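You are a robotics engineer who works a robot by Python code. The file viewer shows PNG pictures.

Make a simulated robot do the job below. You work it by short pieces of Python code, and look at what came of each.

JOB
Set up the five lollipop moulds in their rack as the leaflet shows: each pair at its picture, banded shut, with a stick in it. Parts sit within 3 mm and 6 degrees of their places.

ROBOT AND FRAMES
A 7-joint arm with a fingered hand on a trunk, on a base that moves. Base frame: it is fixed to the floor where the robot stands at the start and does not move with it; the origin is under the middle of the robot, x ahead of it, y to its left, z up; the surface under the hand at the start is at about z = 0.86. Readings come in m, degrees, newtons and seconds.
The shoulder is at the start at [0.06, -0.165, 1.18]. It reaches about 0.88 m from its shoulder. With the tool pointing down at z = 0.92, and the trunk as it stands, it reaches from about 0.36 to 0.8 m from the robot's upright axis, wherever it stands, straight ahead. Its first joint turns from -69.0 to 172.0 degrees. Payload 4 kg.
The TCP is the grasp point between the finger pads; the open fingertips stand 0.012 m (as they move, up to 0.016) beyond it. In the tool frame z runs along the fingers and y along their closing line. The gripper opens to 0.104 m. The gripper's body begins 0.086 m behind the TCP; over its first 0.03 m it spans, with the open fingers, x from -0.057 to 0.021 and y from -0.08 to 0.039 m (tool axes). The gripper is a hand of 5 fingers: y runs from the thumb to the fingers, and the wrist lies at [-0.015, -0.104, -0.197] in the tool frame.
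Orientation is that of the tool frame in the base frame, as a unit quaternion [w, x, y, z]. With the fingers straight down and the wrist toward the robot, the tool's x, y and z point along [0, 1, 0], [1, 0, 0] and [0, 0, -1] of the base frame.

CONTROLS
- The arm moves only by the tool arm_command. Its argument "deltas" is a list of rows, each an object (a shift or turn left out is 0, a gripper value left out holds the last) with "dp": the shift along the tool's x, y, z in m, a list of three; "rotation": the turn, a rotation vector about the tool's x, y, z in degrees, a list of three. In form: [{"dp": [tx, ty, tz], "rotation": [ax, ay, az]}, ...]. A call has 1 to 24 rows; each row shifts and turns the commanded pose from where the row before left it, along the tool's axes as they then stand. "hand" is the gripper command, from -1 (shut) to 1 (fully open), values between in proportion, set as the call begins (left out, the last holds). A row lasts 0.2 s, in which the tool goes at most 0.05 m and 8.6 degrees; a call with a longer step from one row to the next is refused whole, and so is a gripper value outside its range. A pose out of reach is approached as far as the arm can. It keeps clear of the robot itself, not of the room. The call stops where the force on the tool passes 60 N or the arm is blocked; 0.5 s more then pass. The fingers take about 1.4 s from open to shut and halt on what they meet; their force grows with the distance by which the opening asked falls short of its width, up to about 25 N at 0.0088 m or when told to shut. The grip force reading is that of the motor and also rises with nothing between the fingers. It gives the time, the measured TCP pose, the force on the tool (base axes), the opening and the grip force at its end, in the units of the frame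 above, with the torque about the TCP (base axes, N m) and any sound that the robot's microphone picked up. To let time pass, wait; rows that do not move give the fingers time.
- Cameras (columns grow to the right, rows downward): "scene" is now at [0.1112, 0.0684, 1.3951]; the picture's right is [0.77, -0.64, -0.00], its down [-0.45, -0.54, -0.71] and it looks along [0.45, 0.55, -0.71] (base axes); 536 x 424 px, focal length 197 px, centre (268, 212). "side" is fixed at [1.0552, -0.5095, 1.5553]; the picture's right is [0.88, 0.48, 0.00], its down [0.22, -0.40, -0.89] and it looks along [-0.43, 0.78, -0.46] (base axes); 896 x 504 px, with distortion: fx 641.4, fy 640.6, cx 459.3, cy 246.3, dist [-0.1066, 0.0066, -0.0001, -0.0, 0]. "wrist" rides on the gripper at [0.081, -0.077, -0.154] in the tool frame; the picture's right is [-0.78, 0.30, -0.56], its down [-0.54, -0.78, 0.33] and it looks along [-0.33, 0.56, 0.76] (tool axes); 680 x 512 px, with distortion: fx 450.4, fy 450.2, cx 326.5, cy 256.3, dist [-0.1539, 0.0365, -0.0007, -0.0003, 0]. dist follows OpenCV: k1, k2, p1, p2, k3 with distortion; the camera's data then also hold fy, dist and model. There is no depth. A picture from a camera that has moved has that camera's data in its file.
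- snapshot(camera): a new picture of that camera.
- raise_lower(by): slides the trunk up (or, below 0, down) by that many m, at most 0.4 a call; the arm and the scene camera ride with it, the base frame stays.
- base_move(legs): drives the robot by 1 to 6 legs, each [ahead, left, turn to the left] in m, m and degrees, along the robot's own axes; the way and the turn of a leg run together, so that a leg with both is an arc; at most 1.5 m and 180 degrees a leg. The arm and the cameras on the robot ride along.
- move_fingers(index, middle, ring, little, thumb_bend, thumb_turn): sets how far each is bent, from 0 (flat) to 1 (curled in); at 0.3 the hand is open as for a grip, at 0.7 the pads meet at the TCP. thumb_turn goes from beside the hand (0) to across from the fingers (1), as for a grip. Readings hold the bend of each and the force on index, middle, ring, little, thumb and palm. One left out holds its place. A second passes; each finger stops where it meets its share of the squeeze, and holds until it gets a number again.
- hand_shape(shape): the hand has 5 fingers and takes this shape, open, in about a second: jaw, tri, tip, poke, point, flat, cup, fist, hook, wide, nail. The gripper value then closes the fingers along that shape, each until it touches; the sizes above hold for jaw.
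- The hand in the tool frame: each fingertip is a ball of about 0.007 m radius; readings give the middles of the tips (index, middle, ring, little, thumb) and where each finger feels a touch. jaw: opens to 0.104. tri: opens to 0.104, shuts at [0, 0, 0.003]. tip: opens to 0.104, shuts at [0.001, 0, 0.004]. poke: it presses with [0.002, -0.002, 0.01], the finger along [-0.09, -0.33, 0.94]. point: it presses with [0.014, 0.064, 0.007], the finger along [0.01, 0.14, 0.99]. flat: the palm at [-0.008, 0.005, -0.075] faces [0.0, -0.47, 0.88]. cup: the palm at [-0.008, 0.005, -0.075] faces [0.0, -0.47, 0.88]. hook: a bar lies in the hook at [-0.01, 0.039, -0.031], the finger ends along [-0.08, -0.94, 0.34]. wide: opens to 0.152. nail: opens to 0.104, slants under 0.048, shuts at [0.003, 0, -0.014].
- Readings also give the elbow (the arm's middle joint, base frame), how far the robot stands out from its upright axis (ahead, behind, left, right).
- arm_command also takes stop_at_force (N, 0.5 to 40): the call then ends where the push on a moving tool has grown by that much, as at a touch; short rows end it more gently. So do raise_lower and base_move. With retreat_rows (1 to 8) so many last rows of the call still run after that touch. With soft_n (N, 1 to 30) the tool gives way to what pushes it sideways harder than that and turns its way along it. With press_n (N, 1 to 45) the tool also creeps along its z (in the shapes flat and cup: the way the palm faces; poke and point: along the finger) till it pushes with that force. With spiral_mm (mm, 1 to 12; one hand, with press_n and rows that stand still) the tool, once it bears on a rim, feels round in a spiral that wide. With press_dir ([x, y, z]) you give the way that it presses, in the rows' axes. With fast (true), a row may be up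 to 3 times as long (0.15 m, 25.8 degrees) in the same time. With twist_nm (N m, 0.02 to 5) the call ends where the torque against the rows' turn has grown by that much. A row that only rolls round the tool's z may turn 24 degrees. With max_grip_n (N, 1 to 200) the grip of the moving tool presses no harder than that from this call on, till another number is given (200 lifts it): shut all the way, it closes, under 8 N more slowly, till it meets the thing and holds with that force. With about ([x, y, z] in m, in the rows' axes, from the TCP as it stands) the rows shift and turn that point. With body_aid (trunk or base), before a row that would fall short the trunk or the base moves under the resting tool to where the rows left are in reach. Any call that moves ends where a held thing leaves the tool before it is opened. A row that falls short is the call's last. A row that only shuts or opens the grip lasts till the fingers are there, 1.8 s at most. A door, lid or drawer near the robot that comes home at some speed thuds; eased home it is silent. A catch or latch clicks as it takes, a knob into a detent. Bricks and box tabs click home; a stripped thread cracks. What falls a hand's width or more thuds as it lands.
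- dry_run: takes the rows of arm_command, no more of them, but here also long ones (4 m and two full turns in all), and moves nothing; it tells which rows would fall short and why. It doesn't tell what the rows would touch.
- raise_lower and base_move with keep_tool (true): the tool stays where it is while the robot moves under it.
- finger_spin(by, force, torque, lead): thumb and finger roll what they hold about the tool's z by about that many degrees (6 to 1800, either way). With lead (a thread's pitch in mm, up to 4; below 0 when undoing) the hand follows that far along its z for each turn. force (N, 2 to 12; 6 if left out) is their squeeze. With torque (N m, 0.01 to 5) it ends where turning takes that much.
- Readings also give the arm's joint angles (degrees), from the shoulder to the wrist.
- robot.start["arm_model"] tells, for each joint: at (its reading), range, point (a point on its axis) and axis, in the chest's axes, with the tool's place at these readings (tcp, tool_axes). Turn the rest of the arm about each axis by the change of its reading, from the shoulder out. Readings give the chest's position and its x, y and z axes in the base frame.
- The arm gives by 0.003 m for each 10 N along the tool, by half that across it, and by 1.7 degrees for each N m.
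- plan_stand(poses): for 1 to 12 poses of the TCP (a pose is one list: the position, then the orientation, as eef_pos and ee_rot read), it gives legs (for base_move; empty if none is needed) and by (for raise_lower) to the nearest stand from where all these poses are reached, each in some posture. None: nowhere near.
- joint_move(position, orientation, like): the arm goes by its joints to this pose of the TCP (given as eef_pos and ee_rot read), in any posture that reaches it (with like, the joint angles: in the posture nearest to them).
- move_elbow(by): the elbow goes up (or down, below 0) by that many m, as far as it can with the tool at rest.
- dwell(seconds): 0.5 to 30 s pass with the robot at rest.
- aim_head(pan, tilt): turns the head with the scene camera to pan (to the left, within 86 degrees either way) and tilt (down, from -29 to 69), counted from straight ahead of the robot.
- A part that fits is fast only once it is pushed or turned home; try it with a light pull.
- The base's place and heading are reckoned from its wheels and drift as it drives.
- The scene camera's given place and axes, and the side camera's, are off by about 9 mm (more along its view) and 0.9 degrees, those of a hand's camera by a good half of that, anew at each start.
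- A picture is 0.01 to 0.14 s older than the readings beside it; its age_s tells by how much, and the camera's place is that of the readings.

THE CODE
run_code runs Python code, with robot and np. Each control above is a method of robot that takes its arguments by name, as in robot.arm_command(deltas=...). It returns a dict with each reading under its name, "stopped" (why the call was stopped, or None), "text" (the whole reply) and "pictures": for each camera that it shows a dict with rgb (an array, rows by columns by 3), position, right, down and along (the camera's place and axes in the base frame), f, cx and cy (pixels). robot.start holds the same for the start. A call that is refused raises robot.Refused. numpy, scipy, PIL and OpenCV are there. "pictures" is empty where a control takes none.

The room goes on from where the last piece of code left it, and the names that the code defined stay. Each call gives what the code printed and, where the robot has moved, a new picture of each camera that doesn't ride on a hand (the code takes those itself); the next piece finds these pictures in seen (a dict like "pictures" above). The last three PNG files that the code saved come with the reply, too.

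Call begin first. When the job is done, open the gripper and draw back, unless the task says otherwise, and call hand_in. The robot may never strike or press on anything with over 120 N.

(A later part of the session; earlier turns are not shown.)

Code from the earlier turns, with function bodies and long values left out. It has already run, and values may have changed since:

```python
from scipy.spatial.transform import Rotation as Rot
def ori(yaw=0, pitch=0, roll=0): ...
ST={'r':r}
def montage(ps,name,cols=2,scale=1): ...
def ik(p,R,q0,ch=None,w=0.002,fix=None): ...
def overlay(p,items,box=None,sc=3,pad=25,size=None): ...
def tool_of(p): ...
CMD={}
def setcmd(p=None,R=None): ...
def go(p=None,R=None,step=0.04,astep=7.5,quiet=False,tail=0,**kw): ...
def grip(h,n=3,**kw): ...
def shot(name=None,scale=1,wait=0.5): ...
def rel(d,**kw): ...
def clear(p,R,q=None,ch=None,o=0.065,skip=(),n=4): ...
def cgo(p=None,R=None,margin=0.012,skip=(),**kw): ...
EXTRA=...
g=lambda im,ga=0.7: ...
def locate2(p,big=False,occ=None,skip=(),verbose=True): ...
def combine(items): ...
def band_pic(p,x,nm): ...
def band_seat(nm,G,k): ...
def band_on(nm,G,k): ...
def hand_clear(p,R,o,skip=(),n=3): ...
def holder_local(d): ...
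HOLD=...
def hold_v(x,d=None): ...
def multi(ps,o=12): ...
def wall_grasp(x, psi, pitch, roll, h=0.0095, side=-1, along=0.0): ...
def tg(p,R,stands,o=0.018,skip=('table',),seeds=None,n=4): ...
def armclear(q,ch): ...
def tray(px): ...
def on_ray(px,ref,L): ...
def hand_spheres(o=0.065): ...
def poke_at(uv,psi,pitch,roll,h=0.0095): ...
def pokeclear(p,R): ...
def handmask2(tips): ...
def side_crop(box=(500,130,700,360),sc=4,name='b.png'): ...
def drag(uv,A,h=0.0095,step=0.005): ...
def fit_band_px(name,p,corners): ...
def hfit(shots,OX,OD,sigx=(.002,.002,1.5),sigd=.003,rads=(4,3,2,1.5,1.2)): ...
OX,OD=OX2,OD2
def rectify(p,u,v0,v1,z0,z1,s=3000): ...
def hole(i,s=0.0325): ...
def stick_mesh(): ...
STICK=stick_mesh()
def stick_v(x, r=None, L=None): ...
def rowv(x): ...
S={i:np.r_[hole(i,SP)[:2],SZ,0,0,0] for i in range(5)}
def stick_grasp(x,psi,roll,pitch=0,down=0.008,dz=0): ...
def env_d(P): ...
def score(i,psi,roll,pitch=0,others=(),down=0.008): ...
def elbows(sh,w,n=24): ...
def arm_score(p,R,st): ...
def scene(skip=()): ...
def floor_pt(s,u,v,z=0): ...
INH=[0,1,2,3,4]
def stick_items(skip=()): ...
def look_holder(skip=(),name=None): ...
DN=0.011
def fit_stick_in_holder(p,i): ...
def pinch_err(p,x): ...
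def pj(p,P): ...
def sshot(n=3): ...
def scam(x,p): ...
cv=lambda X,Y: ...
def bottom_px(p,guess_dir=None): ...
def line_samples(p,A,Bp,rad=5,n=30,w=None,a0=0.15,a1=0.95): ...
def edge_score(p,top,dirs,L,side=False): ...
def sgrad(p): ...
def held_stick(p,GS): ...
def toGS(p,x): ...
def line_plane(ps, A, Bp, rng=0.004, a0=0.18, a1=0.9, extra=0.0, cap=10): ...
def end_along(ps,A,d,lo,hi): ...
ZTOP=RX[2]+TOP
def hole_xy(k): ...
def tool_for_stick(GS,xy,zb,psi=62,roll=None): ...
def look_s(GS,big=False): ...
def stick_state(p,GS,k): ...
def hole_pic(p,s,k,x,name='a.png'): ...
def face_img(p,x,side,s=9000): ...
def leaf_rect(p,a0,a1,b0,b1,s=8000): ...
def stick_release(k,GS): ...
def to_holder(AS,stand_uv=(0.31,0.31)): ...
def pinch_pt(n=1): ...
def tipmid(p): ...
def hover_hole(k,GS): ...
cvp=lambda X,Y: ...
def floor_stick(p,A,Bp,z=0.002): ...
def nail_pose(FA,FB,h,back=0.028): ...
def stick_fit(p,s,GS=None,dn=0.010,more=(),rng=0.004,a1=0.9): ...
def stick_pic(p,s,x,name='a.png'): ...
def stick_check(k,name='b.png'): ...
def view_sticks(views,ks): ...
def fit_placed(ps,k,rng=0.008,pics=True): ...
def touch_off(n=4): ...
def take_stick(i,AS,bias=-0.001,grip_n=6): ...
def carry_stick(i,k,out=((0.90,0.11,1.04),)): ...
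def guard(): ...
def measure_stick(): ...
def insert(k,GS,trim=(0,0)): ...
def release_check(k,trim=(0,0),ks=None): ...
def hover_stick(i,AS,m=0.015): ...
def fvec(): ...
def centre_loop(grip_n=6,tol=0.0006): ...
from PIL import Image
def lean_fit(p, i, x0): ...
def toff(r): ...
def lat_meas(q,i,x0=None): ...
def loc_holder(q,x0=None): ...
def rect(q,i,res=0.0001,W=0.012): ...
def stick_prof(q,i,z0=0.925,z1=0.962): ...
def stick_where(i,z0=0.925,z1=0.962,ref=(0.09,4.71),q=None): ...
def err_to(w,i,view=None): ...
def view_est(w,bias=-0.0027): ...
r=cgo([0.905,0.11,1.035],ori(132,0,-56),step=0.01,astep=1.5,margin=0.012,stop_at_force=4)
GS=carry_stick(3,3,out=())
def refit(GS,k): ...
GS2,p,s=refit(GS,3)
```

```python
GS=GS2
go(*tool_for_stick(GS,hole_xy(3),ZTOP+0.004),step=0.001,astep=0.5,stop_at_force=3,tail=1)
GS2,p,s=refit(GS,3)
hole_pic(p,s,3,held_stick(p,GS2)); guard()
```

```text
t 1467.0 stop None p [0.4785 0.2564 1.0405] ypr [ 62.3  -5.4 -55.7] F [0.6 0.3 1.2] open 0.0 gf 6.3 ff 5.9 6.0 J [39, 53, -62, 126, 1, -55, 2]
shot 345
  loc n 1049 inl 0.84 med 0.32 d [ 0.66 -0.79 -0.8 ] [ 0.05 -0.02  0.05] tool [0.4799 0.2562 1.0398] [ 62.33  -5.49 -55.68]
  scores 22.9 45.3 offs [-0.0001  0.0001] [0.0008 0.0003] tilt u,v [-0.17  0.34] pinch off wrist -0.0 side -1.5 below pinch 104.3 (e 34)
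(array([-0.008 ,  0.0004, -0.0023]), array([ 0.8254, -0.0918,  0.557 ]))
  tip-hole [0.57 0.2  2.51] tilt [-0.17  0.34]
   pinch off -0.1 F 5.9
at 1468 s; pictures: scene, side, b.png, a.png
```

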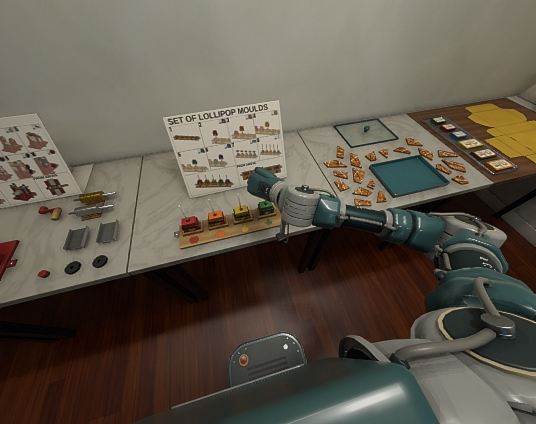

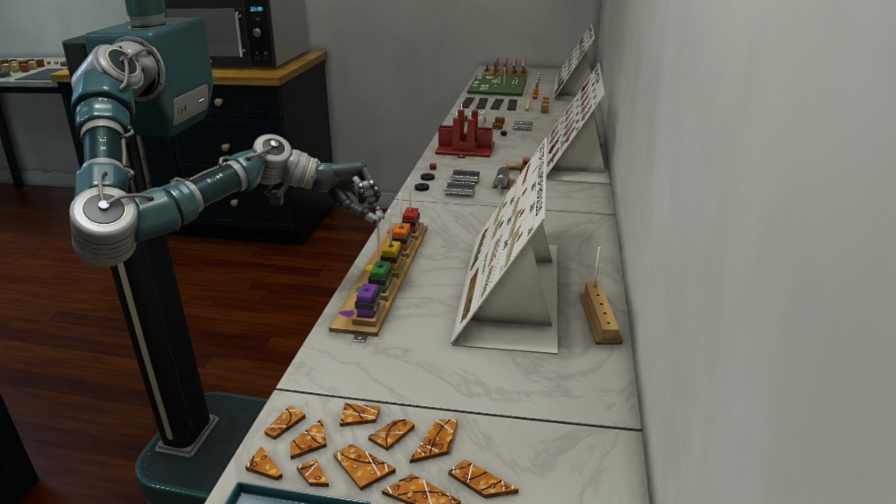

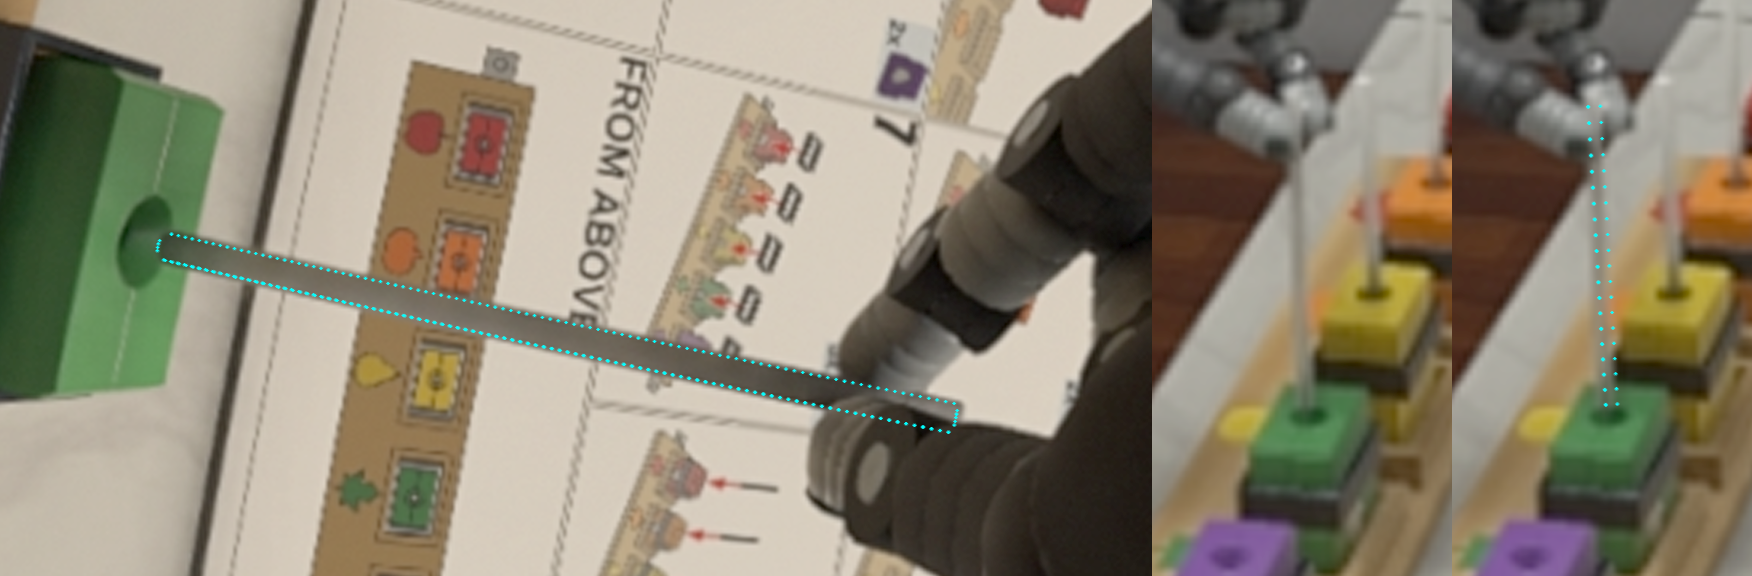

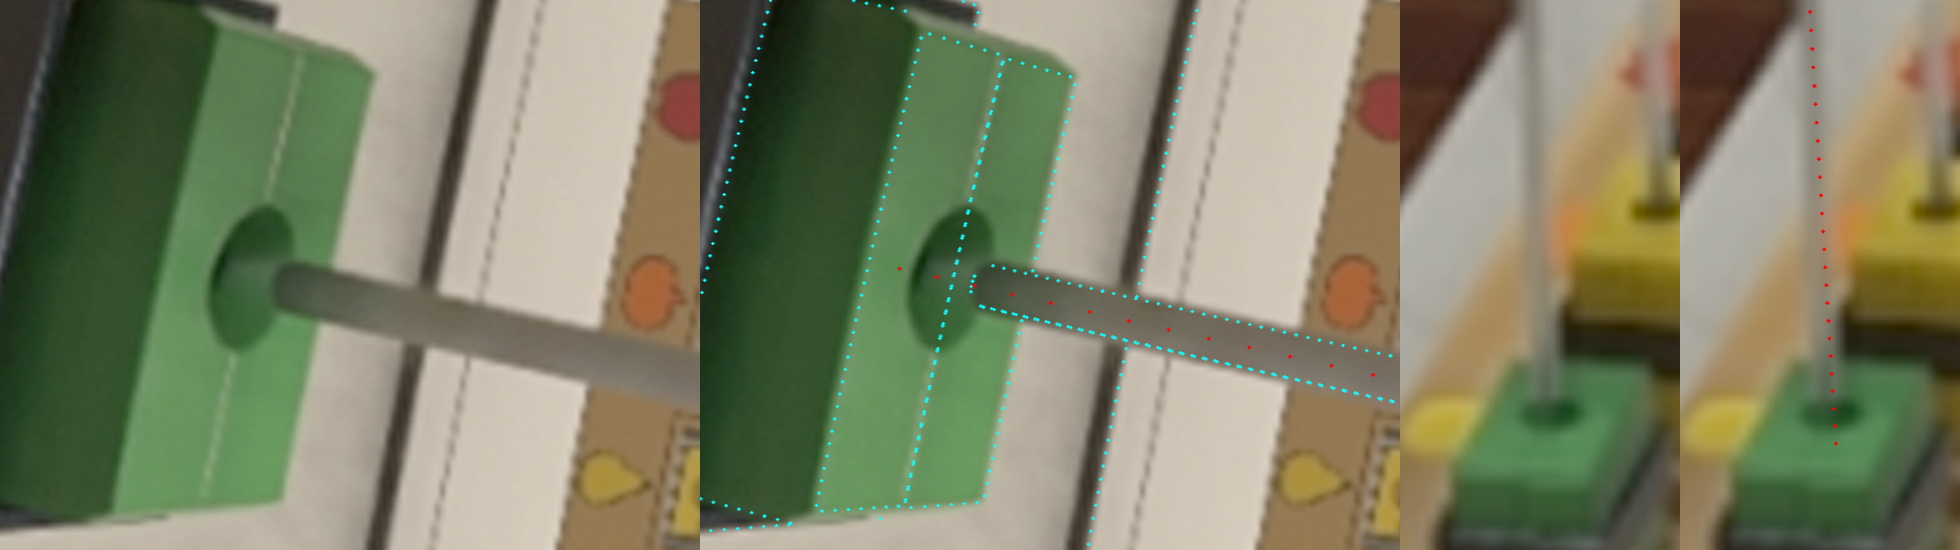

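```python
GS=GS2
p,e=insert(3,GS,trim=(0.0002,0))
```

```text
t 1472.0 stop None p [0.4791 0.2551 1.0148] ypr [ 62.3  -5.4 -55.7] F [-0.2  0.8  0. ] open 0.0 gf 5.5 ff 5.9 6.0 J [36, 52, -62, 124, -3, -52, 4]
shot 346
  loc n 1227 inl 0.85 med 0.33 d [ 1.59 -0.19 -0.5 ] [ 0.08 -0.06  0.05] tool [0.4799 0.2565 1.0151] [ 62.32  -5.51 -55.67]
  tip-hole [  0.62   0.52 -22.19] tilt [-0.17  0.36]
t 1475.5 stop None p [0.4793 0.2574 1.0047] ypr [ 61.8  -5.1 -56. ] F [0.3 0.1 0.1] open 0.0 gf 6.2 ff 6.0 5.9 J [35, 51, -62, 123, -6, -52, 4]
shot 347
  loc n 1209 inl 0.87 med 0.34 d [ 0.46 -0.88  0.12] [ 0.07 -0.07  0.03] tool [0.4795 0.2571 1.0043] [ 61.88  -5.17 -56.09]
  tip-hole [  0.55   0.25 -32.93] tilt [ 0.04 -0.14]
[0.23, 0.1, 0.13] [[0.0006, 0.0019, 0.0037], None, None, None, [0.0001, -0.0019, 0.0032]]
at 1476 s; pictures: scene, side, a.png
```

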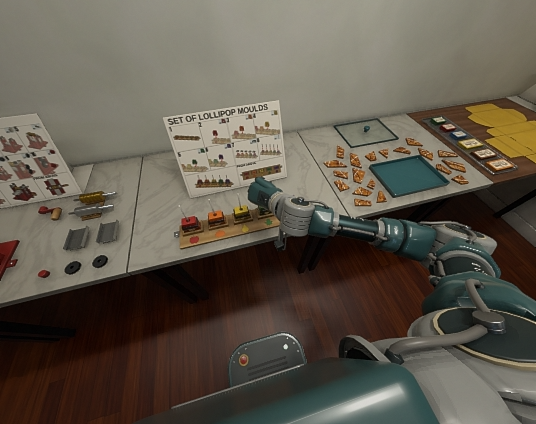

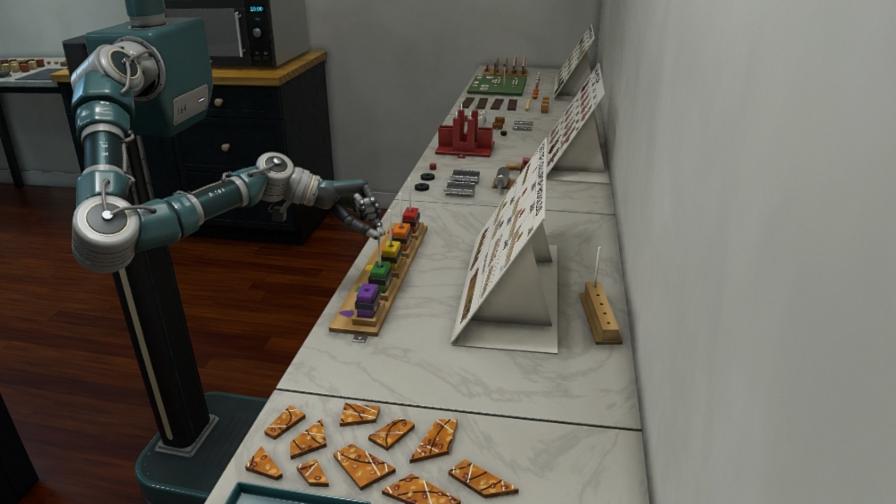

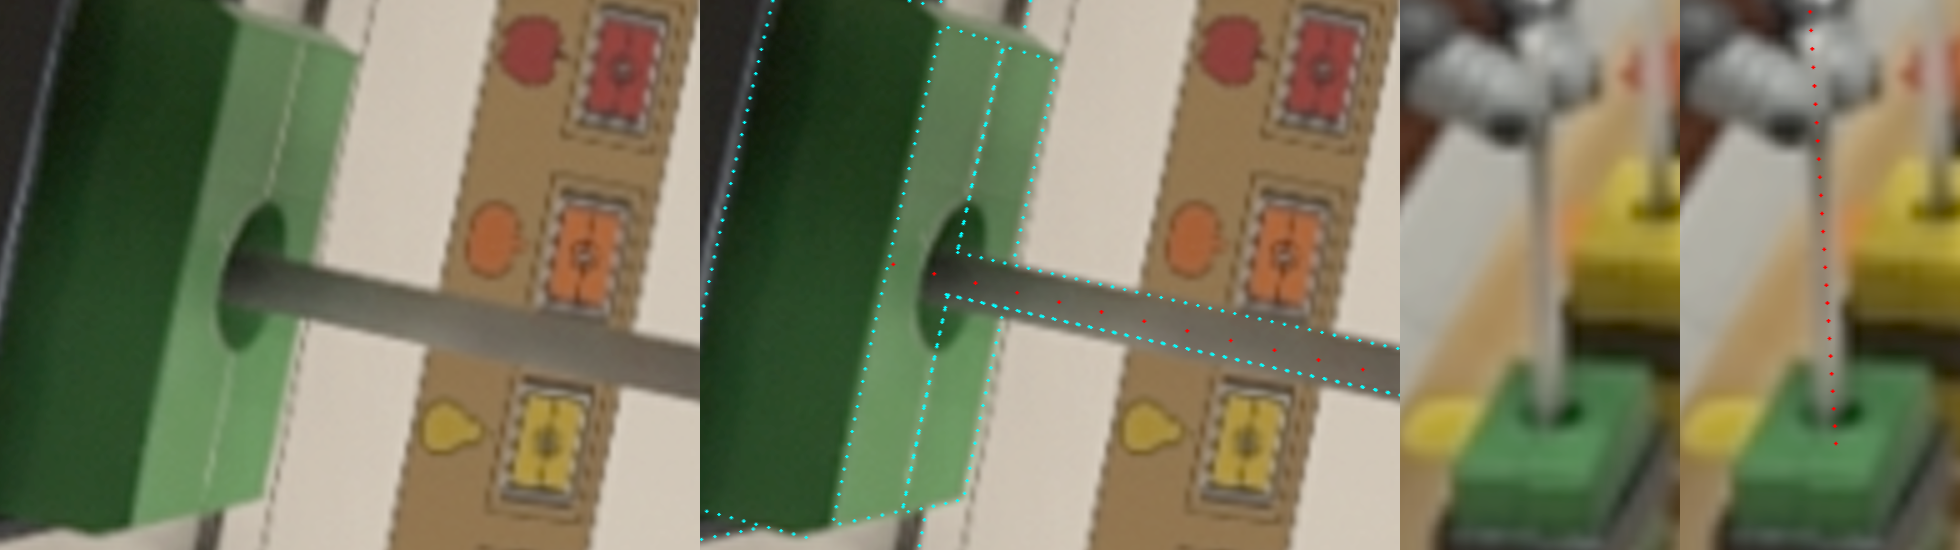

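```python
r=rel([0,0,-0.002],step=0.0007,stop_at_force=2.0,tail=2); print(r.get('mean force'),r.get('touch'))
p=look_s(GS); stick_state(p,GS,3)
release_check(3,trim=(0.0002,0))
```

```text
t 1477.7 stop stopped in row 5: the force on the tool changed by as much as was asked; the commanded pose now lies on the row's line, as far along as the tool got p [0.4778 0.2572 1.0035] ypr [ 61.8  -5.1 -56. ] F [-0.1 -0.1  1.4] open 0.0 gf 5.9 ff 6.0 6.0 J [34, 51, -62, 123, -6, -52, 4]
[-0.1, -0.16, 1.44] [[0.0006, 0.0021, 0.0044], None, None, None, [-0.0009, -0.0017, 0.0035]]
shot 348
  loc n 1220 inl 0.88 med 0.34 d [ 0.67 -0.1  -0.73] [ 0.03 -0.09  0.06] tool [0.4789 0.2576 1.0031] [ 61.88  -5.19 -56.12]
  tip-hole [  0.05   0.67 -34.14] tilt [ 0.08 -0.14]
t 1480.1 stop None p [0.4781 0.2574 1.0039] ypr [ 61.8  -5.1 -56. ] F [0.1 0.1 0. ] open 0.0058 gf 0.0 ff 0.0 0.0 J [35, 51, -62, 123, -6, -52, 4]
   tips [0.0012, 0.0104, 0.0054] [0.0, -0.012, 0.0034]
t 1481.0 stop None p [0.4781 0.2574 1.0039] ypr [ 61.8  -5.1 -56. ] F [ 0. -0.  0.] open 0.0184 gf 0.2 ff 0.1 0.1 J [35, 51, -62, 123, -6, -52, 4]
   tips [0.0002, 0.0163, 0.0039] [0.0005, -0.0178, 0.0028]
shot 349
  loc n 1006 inl 0.81 med 0.29 d [ 0.17 -0.91  0.41] [0.05 0.01 0.15] tool [0.465  0.2606 1.0594] [ 25.24   0.09 -50.09]
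shot 350
  loc n 1084 inl 0.85 med 0.29 d [0.35 0.12 0.37] [ 0.   -0.04  0.03] tool [0.4643 0.2408 1.0612] [ 99.6    0.08 -50.09]
  stick 3 at rim [-0.2  -0.99] top [-0.28 -0.93] lean [-0.06  0.05] out [np.float64(81.0), np.float64(81.0)]
at 1491 s; pictures: scene, side, a.png
```

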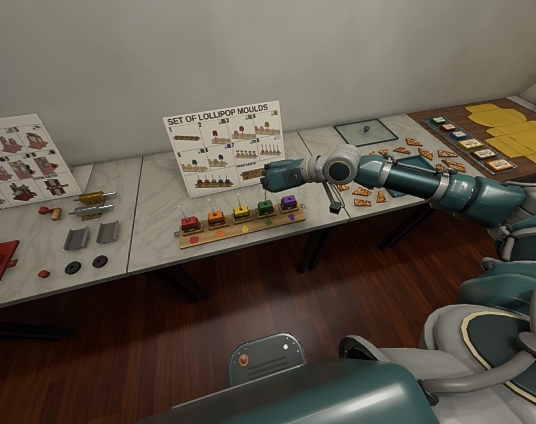

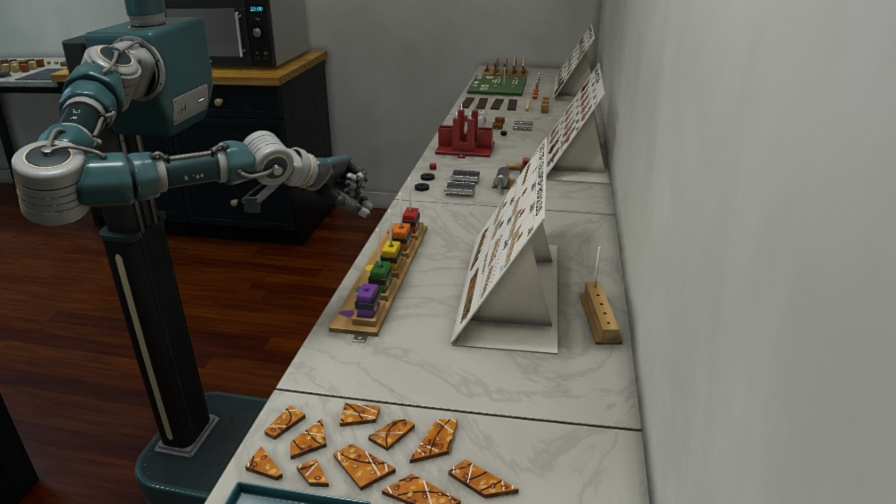

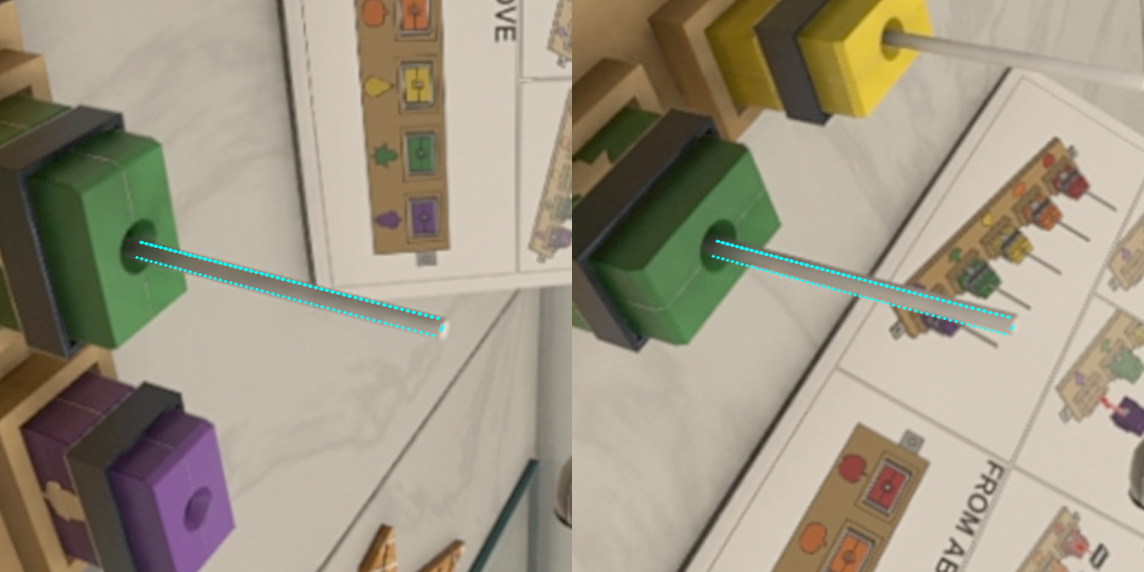

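```python
AS=(144,-70,-4)
to_holder(AS,(0.325,0.285))
```

```text
clear ((0.045, 'p3', 'itip'), np.float64(0.25))
t 1493.1 stop None p [0.4642 0.2415 1.0995] ypr [ 62.1  -0.2 -49.7] F [ 0.2 -0.1  0.2] open 0.0185 gf 0.1 ff 0.0 0.0 J [50, 56, -58, 132, 25, -64, -6]
t 1494.8 stop None p [0.4646 0.2391 1.098 ] ypr [ 62.3  -0.3 -49.7] F [0.  0.1 0.1] open 0.0138 gf 0.0 ff 0.0 0.0 J [50, 56, -58, 132, 25, -64, -6]
   tips [0.0013, 0.0139, 0.0053] [0.0, -0.0152, 0.0028]
  base clear (0.073, 'p3', 'itip')
t 1497.5 stop None p [0.4749 0.1535 1.1002] ypr [ 62.3   0.1 -49.7] F [ 0.1 -0.1 -0.1] open 0.0137 gf 0.0 ff 0.0 0.0 J [50, 56, -58, 132, 25, -65, -6]
  robot [-0.0601  0.286  -0.2481]
  clear ((0.123, 'p3', 'itip'), np.float64(0.5))
t 1498.9 stop None p [0.4494 0.1089 1.0995] ypr [ 84.9  -0.  -49.8] F [ 0.6 -0.5  0. ] open 0.0137 gf 0.1 ff 0.1 0.0 J [52, 78, -62, 129, 61, -30, -43]
  clear ((0.14, 'pur1', 'itip'), np.float64(0.75))
t 1501.3 stop None p [0.4896 0.0298 1.0487] ypr [125.2   0.  -50. ] F [-0.1  0.3  0.1] open 0.0137 gf 0.0 ff 0.0 0.0 J [52, 68, -58, 85, 135, -67, -145]
shot 351
  loc n 627 inl 0.81 med 0.29 d [0.02 1.73 0.03] [ 0.04 -0.05  0.06] tool [0.4885 0.0314 1.0498] [125.12  -0.06 -50.04]
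(np.float64(-0.06035014855570395), np.float64(0.2872840273288246), np.float64(-0.19159088864794427))
  base clear (0.055, 'leaf', 'cpip')
t 1505.8 stop None p [0.8783 0.0317 1.0506] ypr [125.2  -0.1 -49.9] F [-0.2  0.1  0.2] open 0.0137 gf 0.1 ff 0.0 0.0 J [52, 68, -58, 85, 135, -67, -145]
  robot [ 0.3252  0.2856 -0.2916]
shot 352
  loc n 272 inl 0.98 med 0.14 d [-7.03 -2.06 -0.09] [ 0.03  0.03 -0.05] tool [0.8706 0.0299 1.0498] [125.11  -0.12 -50.02]
(np.float64(0.3184820308617269), np.float64(0.28395683348336953), np.float64(-0.33978321837031444))
at 1506 s; pictures: scene, side
```

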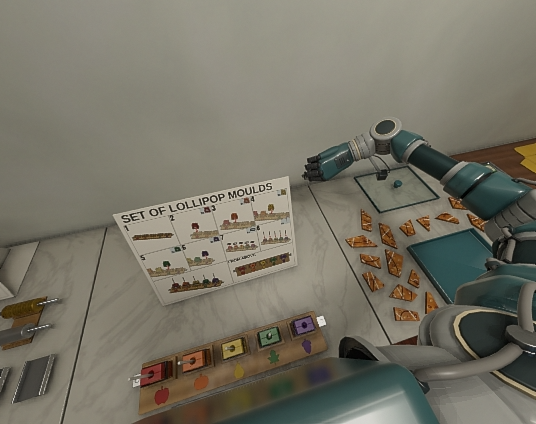

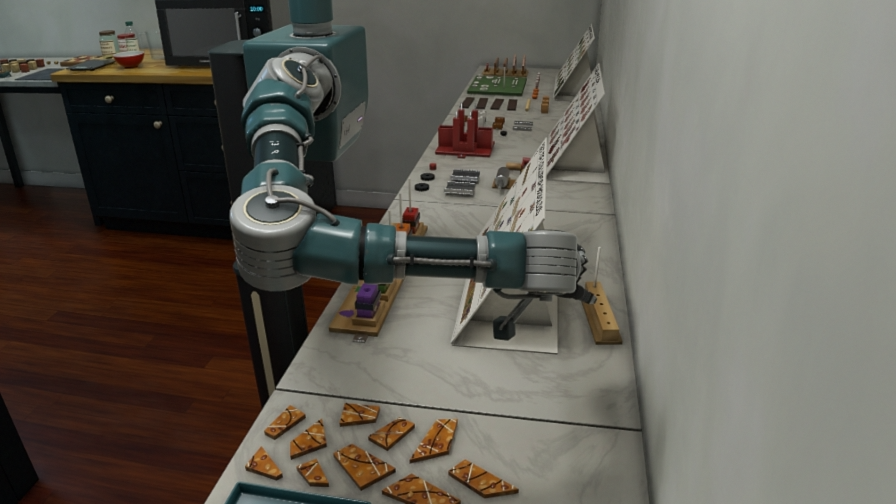

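```python
def chain(AS,i=4,verbose=True):
    R=ori(AS[0],AS[2],AS[1]); q=np.array(ST['r']['joint angles'])
    W=[(np.array([0.905,0.11,1.02]),ori(132,0,-56)),(np.array([0.908,0.21,1.005]),R),(stick_grasp(S[i],*AS,dz=0.024)[0],R),(stick_grasp(S[i],*AS,down=DN)[0],R),(stick_grasp(S[i],*AS,down=DN)[0]+[0.005,0.008,0],R),(stick_grasp(S[i],*AS,down=DN)[0]+[-0.009,0.003,0],R),(stick_grasp(S[i],*AS,down=DN,dz=0.036)[0],R)]
    p0,Ra=CMD['p'],CMD['R']
    for p1,Rb in W:
        rv=Rot.from_matrix(Ra.T@Rb).as_rotvec()
        for a in np.linspace(0,1,6)[1:]:
            q,e=ik(p0+(p1-p0)*a,Ra@Rot.from_rotvec(rv*a).as_matrix(),q)
        print(p1.round(3),np.round(e,4),np.round(q),clear(p1,Rb,q,None,0.016,('s4',),n=3)); p0,Ra=p1,Rb
for A_ in [(144,-70,-4),(143,-66,-4),(141,-66,-4)]:
    print(A_); chain(A_)
print([j['range'] for j in robot.start['arm_model']['joints']] if 'joints' in robot.start['arm_model'] else robot.start['arm_model'])
```

```text
(144, -70, -4)
[0.905 0.11  1.02 ] 0.0 [  52.   55.  -59.   78.  133.  -66. -152.] [(0.047, 'wall', 'ttip'), (0.048, 'leaf', 'cmcp'), (0.123, 'holder', 'itip')]
[0.908 0.21  1.005] 0.0 [  48.   40.  -56.   68.  139.  -72. -168.] [(0.025, 'wall', 'wrist'), (0.03, 'leaf', 'iprox'), (0.077, 'table', 'cam')]
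[0.904 0.313 1.   ] 0.0 [  49.   33.  -60.   72.  134.  -61. -163.] [(0.024, 'leaf', 'fore'), (0.027, 'wall', 'wrist'), (0.063, 'holder', 'cam')]
[0.904 0.313 0.973] 0.0 [  47.   31.  -60.   69.  134.  -62. -167.] [(0.027, 'leaf', 'fore'), (0.027, 'wall', 'wrist'), (0.045, 'holder', 'cam')]
[0.909 0.321 0.973] 0.0 [  48.   29.  -60.   67.  134.  -62. -167.] [(0.021, 'leaf', 'fore'), (0.022, 'wall', 'wrist'), (0.037, 'holder', 'cam')]
[0.895 0.316 0.973] 0.0 [  46.   32.  -60.   71.  134.  -60. -166.] [(0.023, 'leaf', 'palm'), (0.036, 'wall', 'wrist'), (0.045, 'table', 'cam')]
[0.904 0.313 1.009] 0.0 [  50.   33.  -60.   74.  134.  -61. -162.] [(0.022, 'leaf', 'fore'), (0.027, 'wall', 'wrist'), (0.07, 'holder', 'cam')]
(143, -66, -4)
[0.905 0.11  1.02 ] 0.0 [  52.   55.  -59.   78.  133.  -66. -152.] [(0.047, 'wall', 'ttip'), (0.048, 'leaf', 'cmcp'), (0.123, 'holder', 'itip')]
[0.908 0.21  1.005] 0.0 [  50.   41.  -58.   70.  137.  -71. -163.] [(0.024, 'wall', 'wrist'), (0.031, 'leaf', 'iprox'), (0.09, 'table', 'cam')]
[0.904 0.313 1.   ] 0.0 [  51.   33.  -62.   74.  132.  -60. -158.] [(0.019, 'leaf', 'fore'), (0.026, 'wall', 'wrist'), (0.075, 'holder', 'cam')]
[0.904 0.313 0.973] 0.0 [  49.   32.  -62.   70.  132.  -60. -161.] [(0.024, 'leaf', 'fore'), (0.026, 'wall', 'wrist'), (0.055, 'holder', 'cam')]
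[0.909 0.321 0.973] 0.0 [  50.   30.  -62.   69.  132.  -60. -161.] [(0.018, 'leaf', 'fore'), (0.021, 'wall', 'wrist'), (0.048, 'holder', 'cam')]
[0.895 0.316 0.973] 0.0 [  48.   32.  -62.   73.  132.  -59. -161.] [(0.019, 'leaf', 'fore'), (0.035, 'wall', 'wrist'), (0.058, 'table', 'cam')]
[0.904 0.313 1.009] 0.0 [  52.   34.  -62.   75.  132.  -60. -156.] [(0.017, 'leaf', 'fore'), (0.026, 'wall', 'wrist'), (0.082, 'holder', 'cam')]
(141, -66, -4)
[0.905 0.11  1.02 ] 0.0 [  52.   55.  -59.   78.  133.  -66. -152.] [(0.047, 'wall', 'ttip'), (0.048, 'leaf', 'cmcp'), (0.123, 'holder', 'itip')]
[0.908 0.21  1.005] 0.0 [  49.   42.  -58.   72.  137.  -68. -162.] [(0.03, 'leaf', 'iprox'), (0.031, 'wall', 'wrist'), (0.09, 'table', 'cam')]
[0.904 0.313 1.   ] 0.0 [  50.   34.  -62.   76.  131.  -57. -156.] [(0.015, 'leaf', 'fore'), (0.034, 'wall', 'wrist'), (0.077, 'holder', 'cam')]
[0.904 0.313 0.973] 0.0 [  48.   32.  -62.   72.  132.  -58. -160.] [(0.022, 'leaf', 'fore'), (0.034, 'wall', 'wrist'), (0.058, 'holder', 'cam')]
[0.909 0.321 0.973] 0.0 [  49.   31.  -62.   71.  131.  -57. -160.] [(0.018, 'leaf', 'fore'), (0.029, 'wall', 'wrist'), (0.052, 'holder', 'cam')]
[0.895 0.316 0.973] 0.0 [  48.   33.  -62.   75.  131.  -56. -159.] [(0.016, 'leaf', 'fore'), (0.043, 'wall', 'wrist'), (0.058, 'table', 'cam')]
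[0.904 0.313 1.009] 0.0 [  51.   35.  -62.   77.  131.  -57. -155.] [(0.014, 'leaf', 'fore'), (0.034, 'wall', 'wrist'), (0.084, 'holder', 'cam')]
{'at': [115.19, 11.03, -84.94, 110.39, -100.04, 96.58, -81.73], 'range': [[-66.0, 170.0], [-23.0, 147.0], [-147.0, 147.0], [2.0, 144.0], [-164.0, 164.0], [-115.0, 115.0], [-172.0, 172.0]], 'point': [[0.0571, -0.094, 0.0001], [0.0571, -0.164, 0.0002], [0.1476, -0.1834, 0.043], [0.3614, -0.2093, 0.1462], [0.3602, -0.1054, 0.1556], [0.3204, 0.1085, 0.1565], [0.3537, 0.1085, 0.1127]], 'axis': [[0.0, -1.0, 0.0009], [0.4278, -0.0008, -0.9039], [0.8872, -0.1909, 0.4201], [-0.4414, -0.0857, 0.8932], [-0.1831, 0.9831, 0.0039], [-0.788, -0.1444, -0.5984], [0.6049, -0.0007, -0.7963]], 'slides': [False, False, False, False, False, False, False], 'tcp': [0.4256, 0.1233, -0.0404], 'tool_axes': [[0.0001, 1.0, -0.0009], [1.0, -0.0001, 0.0038], [0.0038, -0.0009, -1.0]]}
at 1506 s; pictures: none, as the robot has not moved
```

```python
R=ori(AS[0],AS[2],AS[1]); PV=[]
r=cgo([0.905,0.11,1.02],ori(132,0,-56),step=0.02,astep=3,margin=0.015,stop_at_force=4)
if r['stopped']: raise RuntimeError('touch')
PV.append(look_holder(skip=(4,)))
r=cgo([0.908,0.21,1.012],R,step=0.008,astep=1.5,margin=0.015,stop_at_force=3)
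if r['stopped']: raise RuntimeError('touch')
PV.append(look_holder(skip=(4,)))
pp,_=stick_grasp(S[4],*AS,dz=0.026)
r=cgo(pp,R,step=0.005,margin=0.012,stop_at_force=3,skip=('s4',))
if r['stopped']: raise RuntimeError('touch')
PV.append(look_holder(skip=(4,)))
M,V=combine([(HOLD,hold_v(OX)),(STICK,stick_v(S[4],L=0.087))])
montage([g(overlay(q,[(M,V)],box=(0,130,420,430),sc=2.2)) for q in PV],'a.png',cols=2)
```

```text
clear ((0.045, 'wall', 'ttip'), np.float64(1.0))
t 1510.4 stop None p [0.9048 0.1093 1.0208] ypr [131.8   0.2 -56.1] F [-0.2  0.2 -0.5] open 0.0137 gf 0.0 ff 0.0 0.0 J [52, 56, -59, 79, 133, -66, -152]
shot 353
  holder n 297 inl 0.82 med 0.19 d [-1.02  0.74 -0.87] [ 0.02 -0.21 -0.02] sd [0.1  0.15 0.13] tool [0.9036 0.1098 1.0206]
  clear ((0.025, 'wall', 'wrist'), np.float64(1.0))
t 1515.5 stop None p [0.9092 0.2102 1.0107] ypr [144.3  -4.2 -69.9] F [ 0.3  0.4 -0.1] open 0.0137 gf 0.0 ff 0.1 0.0 J [44, 39, -47, 69, 132, -76, -164]
shot 354
  holder n 244 inl 0.88 med 0.13 d [-0.73  0.41 -0.41] [-0.03 -0.19 -0.15] sd [0.11 0.66 0.16] tool [0.9081 0.2103 1.0114]
  clear ((0.022, 'leaf', 'fore'), np.float64(1.0))
t 1520.8 stop None p [0.9043 0.3121 1.0016] ypr [143.7  -4.2 -69.8] F [ 0.3 -0.4  0.2] open 0.0137 gf 0.0 ff 0.1 0.1 J [44, 30, -50, 74, 126, -64, -158]
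shot 355
  holder n 406 inl 0.88 med 0.17 d [-0.09 -1.26 -0.43] [ 0.04 -0.18 -0.13] sd [0.15 0.39 0.09] tool [0.9042 0.3111 1.002 ]
at 1521 s; pictures: scene, side, a.png
```

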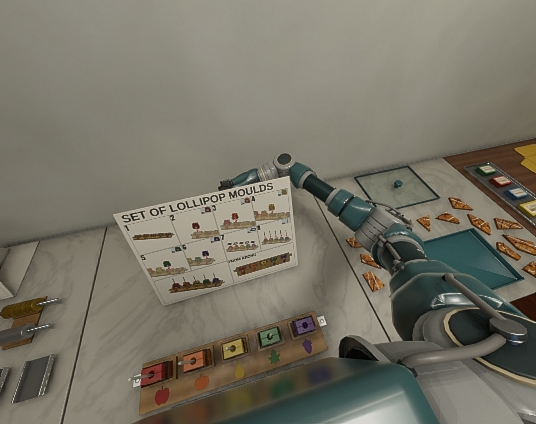

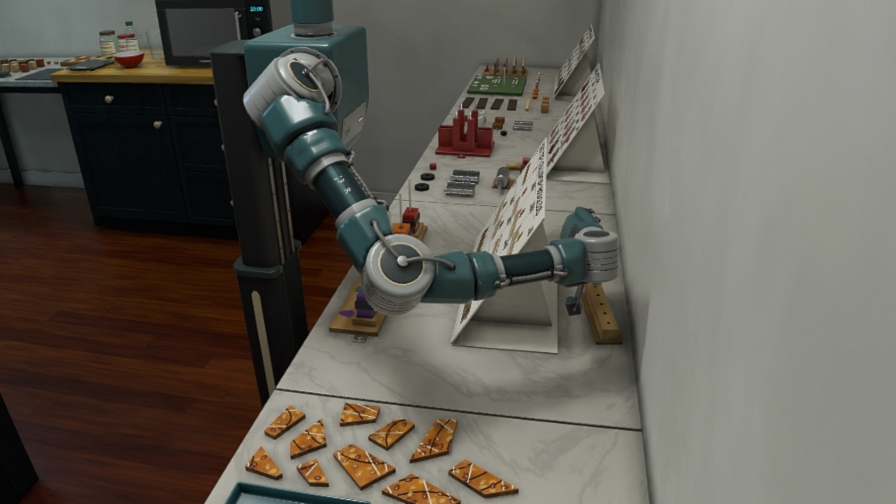

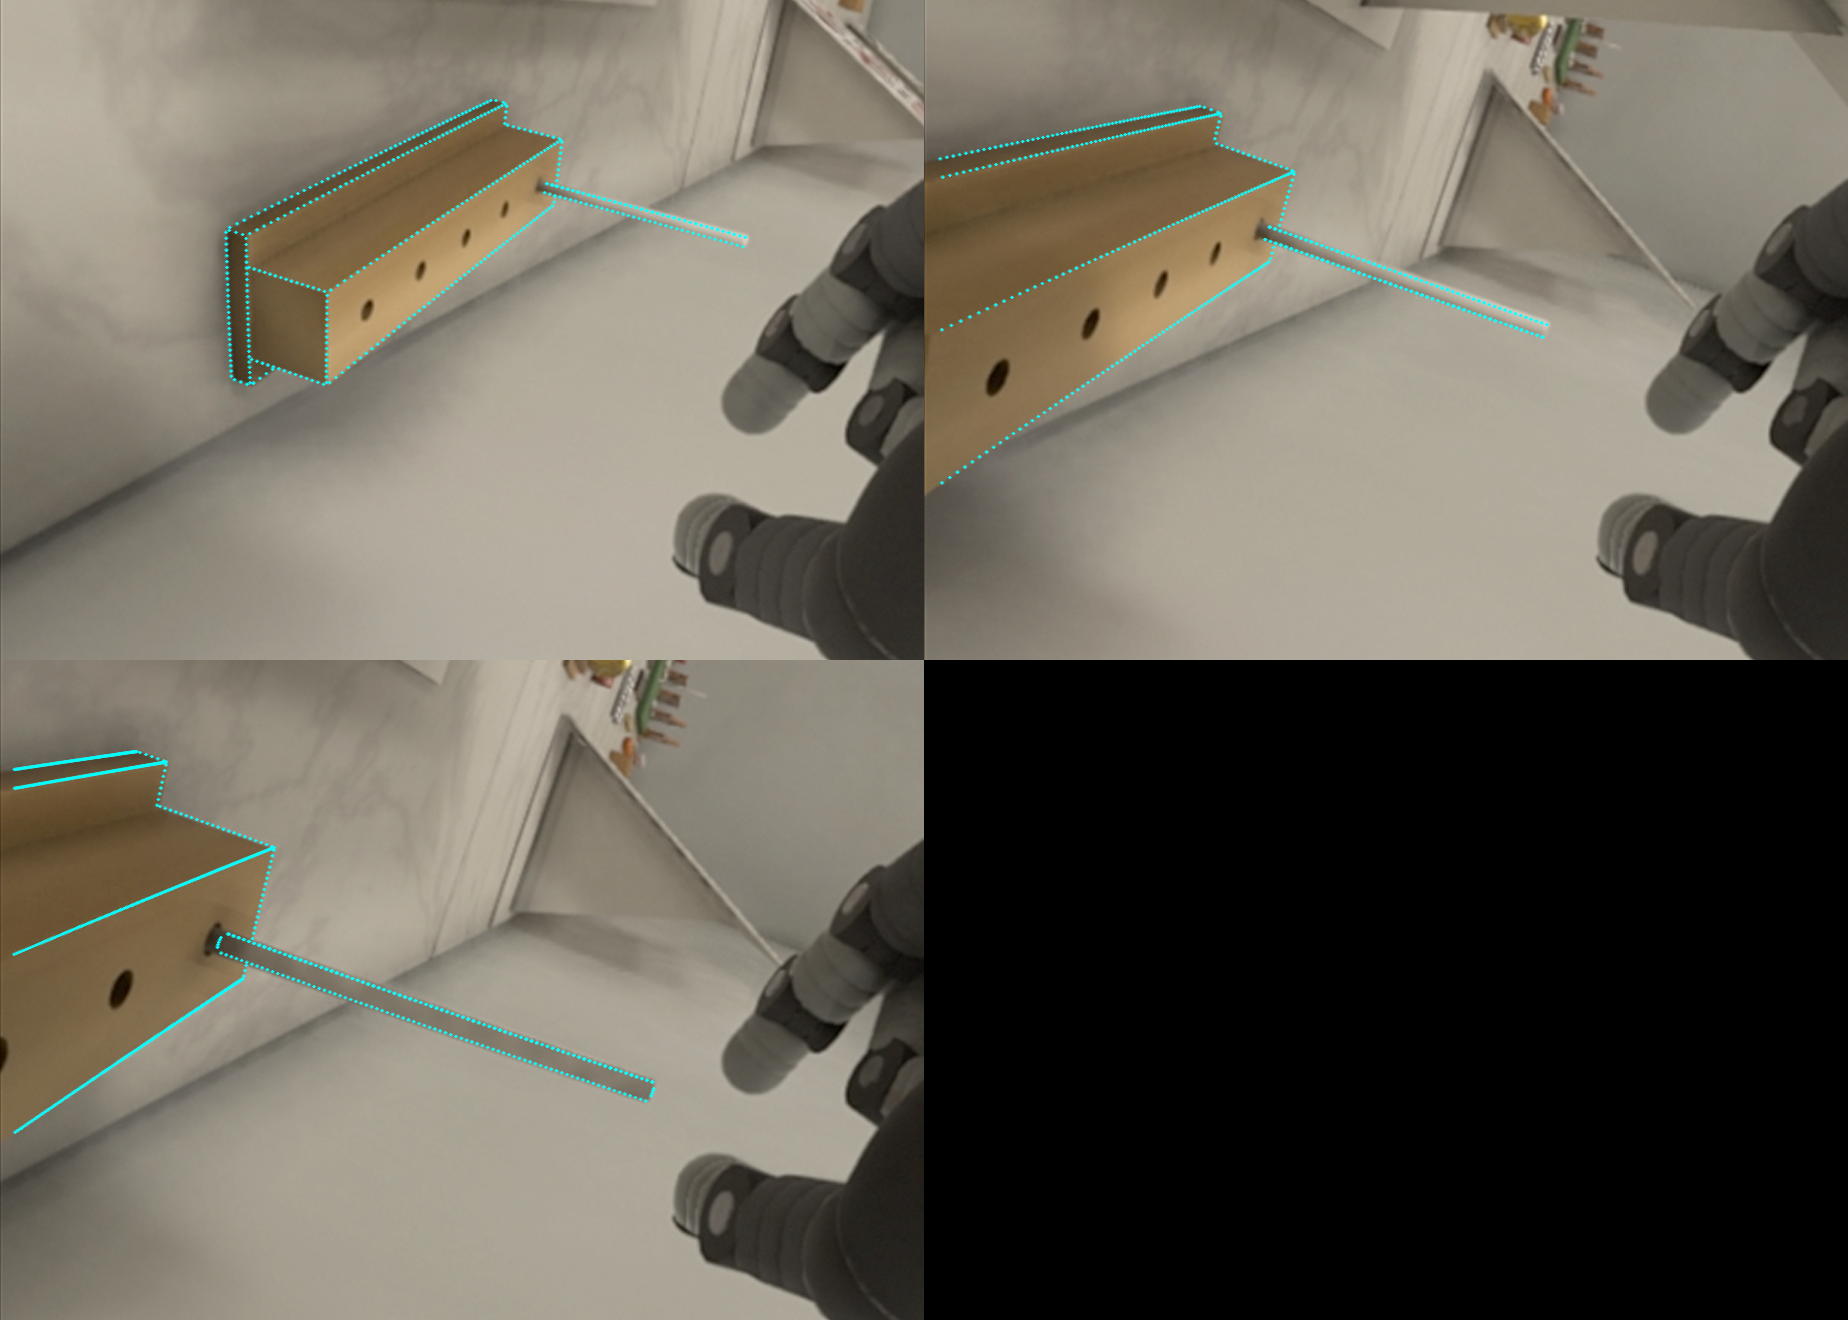

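```python
w=stick_where(4,q=PV[-1])
pp,R=stick_grasp(S[4],*AS,down=DN)
r=cgo(pp,R,step=0.004,margin=0.012,stop_at_force=3,tail=1,skip=('s4',))
if r['stopped']: raise RuntimeError('touch')
w=stick_where(4); view_est(w,0); e=err_to(w,4,0.0)
Image.fromarray(g(overlay(w['q'],[(HOLD,hold_v(OX))],box=(0,160,420,420),sc=3))).save('a.png')
```

```text
lean -0.0 lat 0.00 width 4.73 top 0.05 h 15.7 -> view 0.4 / -0.8 | tipmid lat 0.98 view -1.30 z 17.0
  clear ((0.023, 'leaf', 'fore'), np.float64(1.0))
t 1523.3 stop None p [0.9043 0.3137 0.9731] ypr [144.4  -4.4 -69.9] F [-0.3 -0.4 -0.6] open 0.0137 gf 0.0 ff 0.0 0.0 J [43, 29, -51, 70, 126, -66, -163]
shot 356
  lean -0.1 lat -0.39 width 4.60 top -0.15 h 44.5 -> view 0.8 / 6.1 | tipmid lat -0.46 view 1.74 z -11.6
  view est 1.1 (raw 1.1; by width 3.3)
  stick-tipmid f -1.57 y -0.75
at 1524 s; pictures: scene, side, a.png
```

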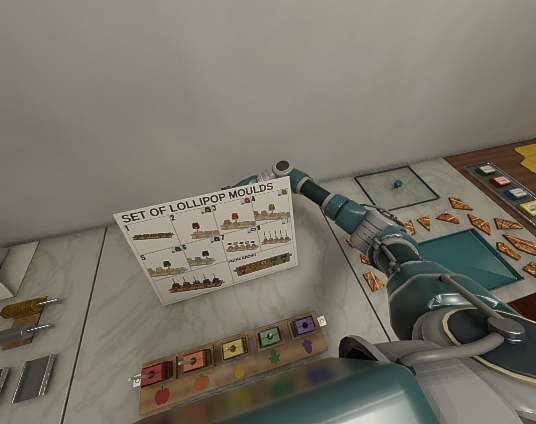

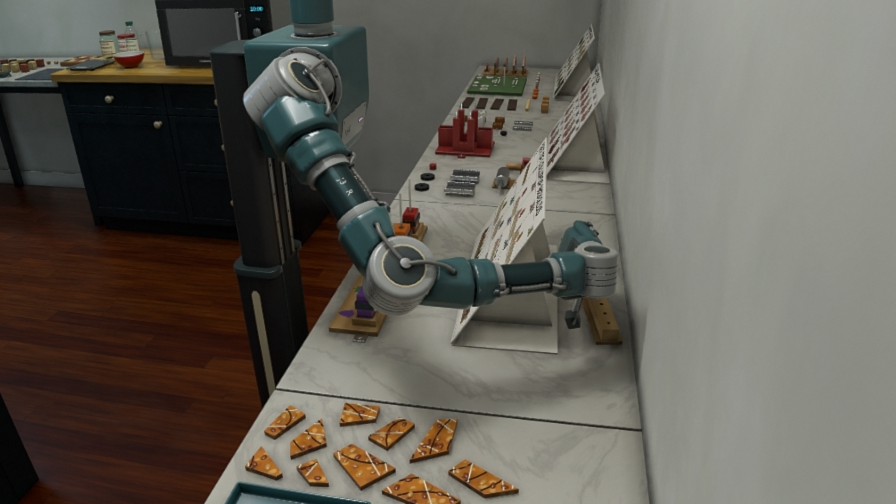

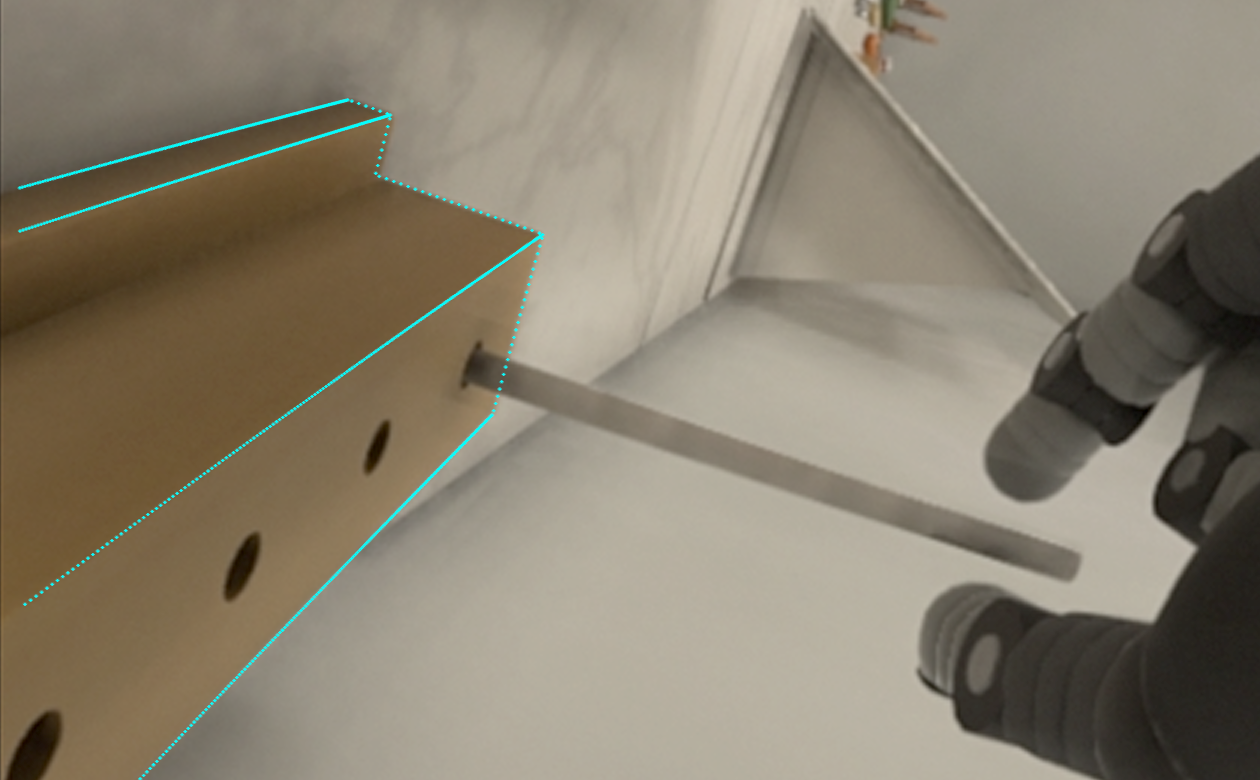

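```python
r=grip(-1,n=2,max_grip_n=4); print(toff(r),r.get('touch'))
pb=shot(); print(toff(ST['r']),ST['r'].get('touch'),ST['r']['finger forces'],ST['r']['opening'])
Image.fromarray(g(overlay(pb,[],box=(130,230,420,400),sc=3.4))).save('a.png')
```

```text
t 1525.4 stop None p [0.9043 0.3137 0.9732] ypr [144.4  -4.4 -69.9] F [ 0.  -0.2 -0.1] open 0.0006 gf 4.4 ff 4.3 4.3 J [43, 29, -51, 70, 126, -66, -163]
   tips [0.0007, 0.0082, 0.0036] [0.0006, -0.0077, 0.0032]
-9.414181675052709e-05 [[0.0006, 0.0034, 0.0039], None, None, None, [0.0013, -0.0015, 0.0033]]
shot 357
-0.00014527228357744094 [[0.0006, 0.0034, 0.0041], None, None, None, [0.0005, -0.002, 0.0027]] [4.3, 0.1, 0.0, 0.0, 4.4, 0.0] 0.0006
at 1526 s; pictures: scene, side, a.png
```

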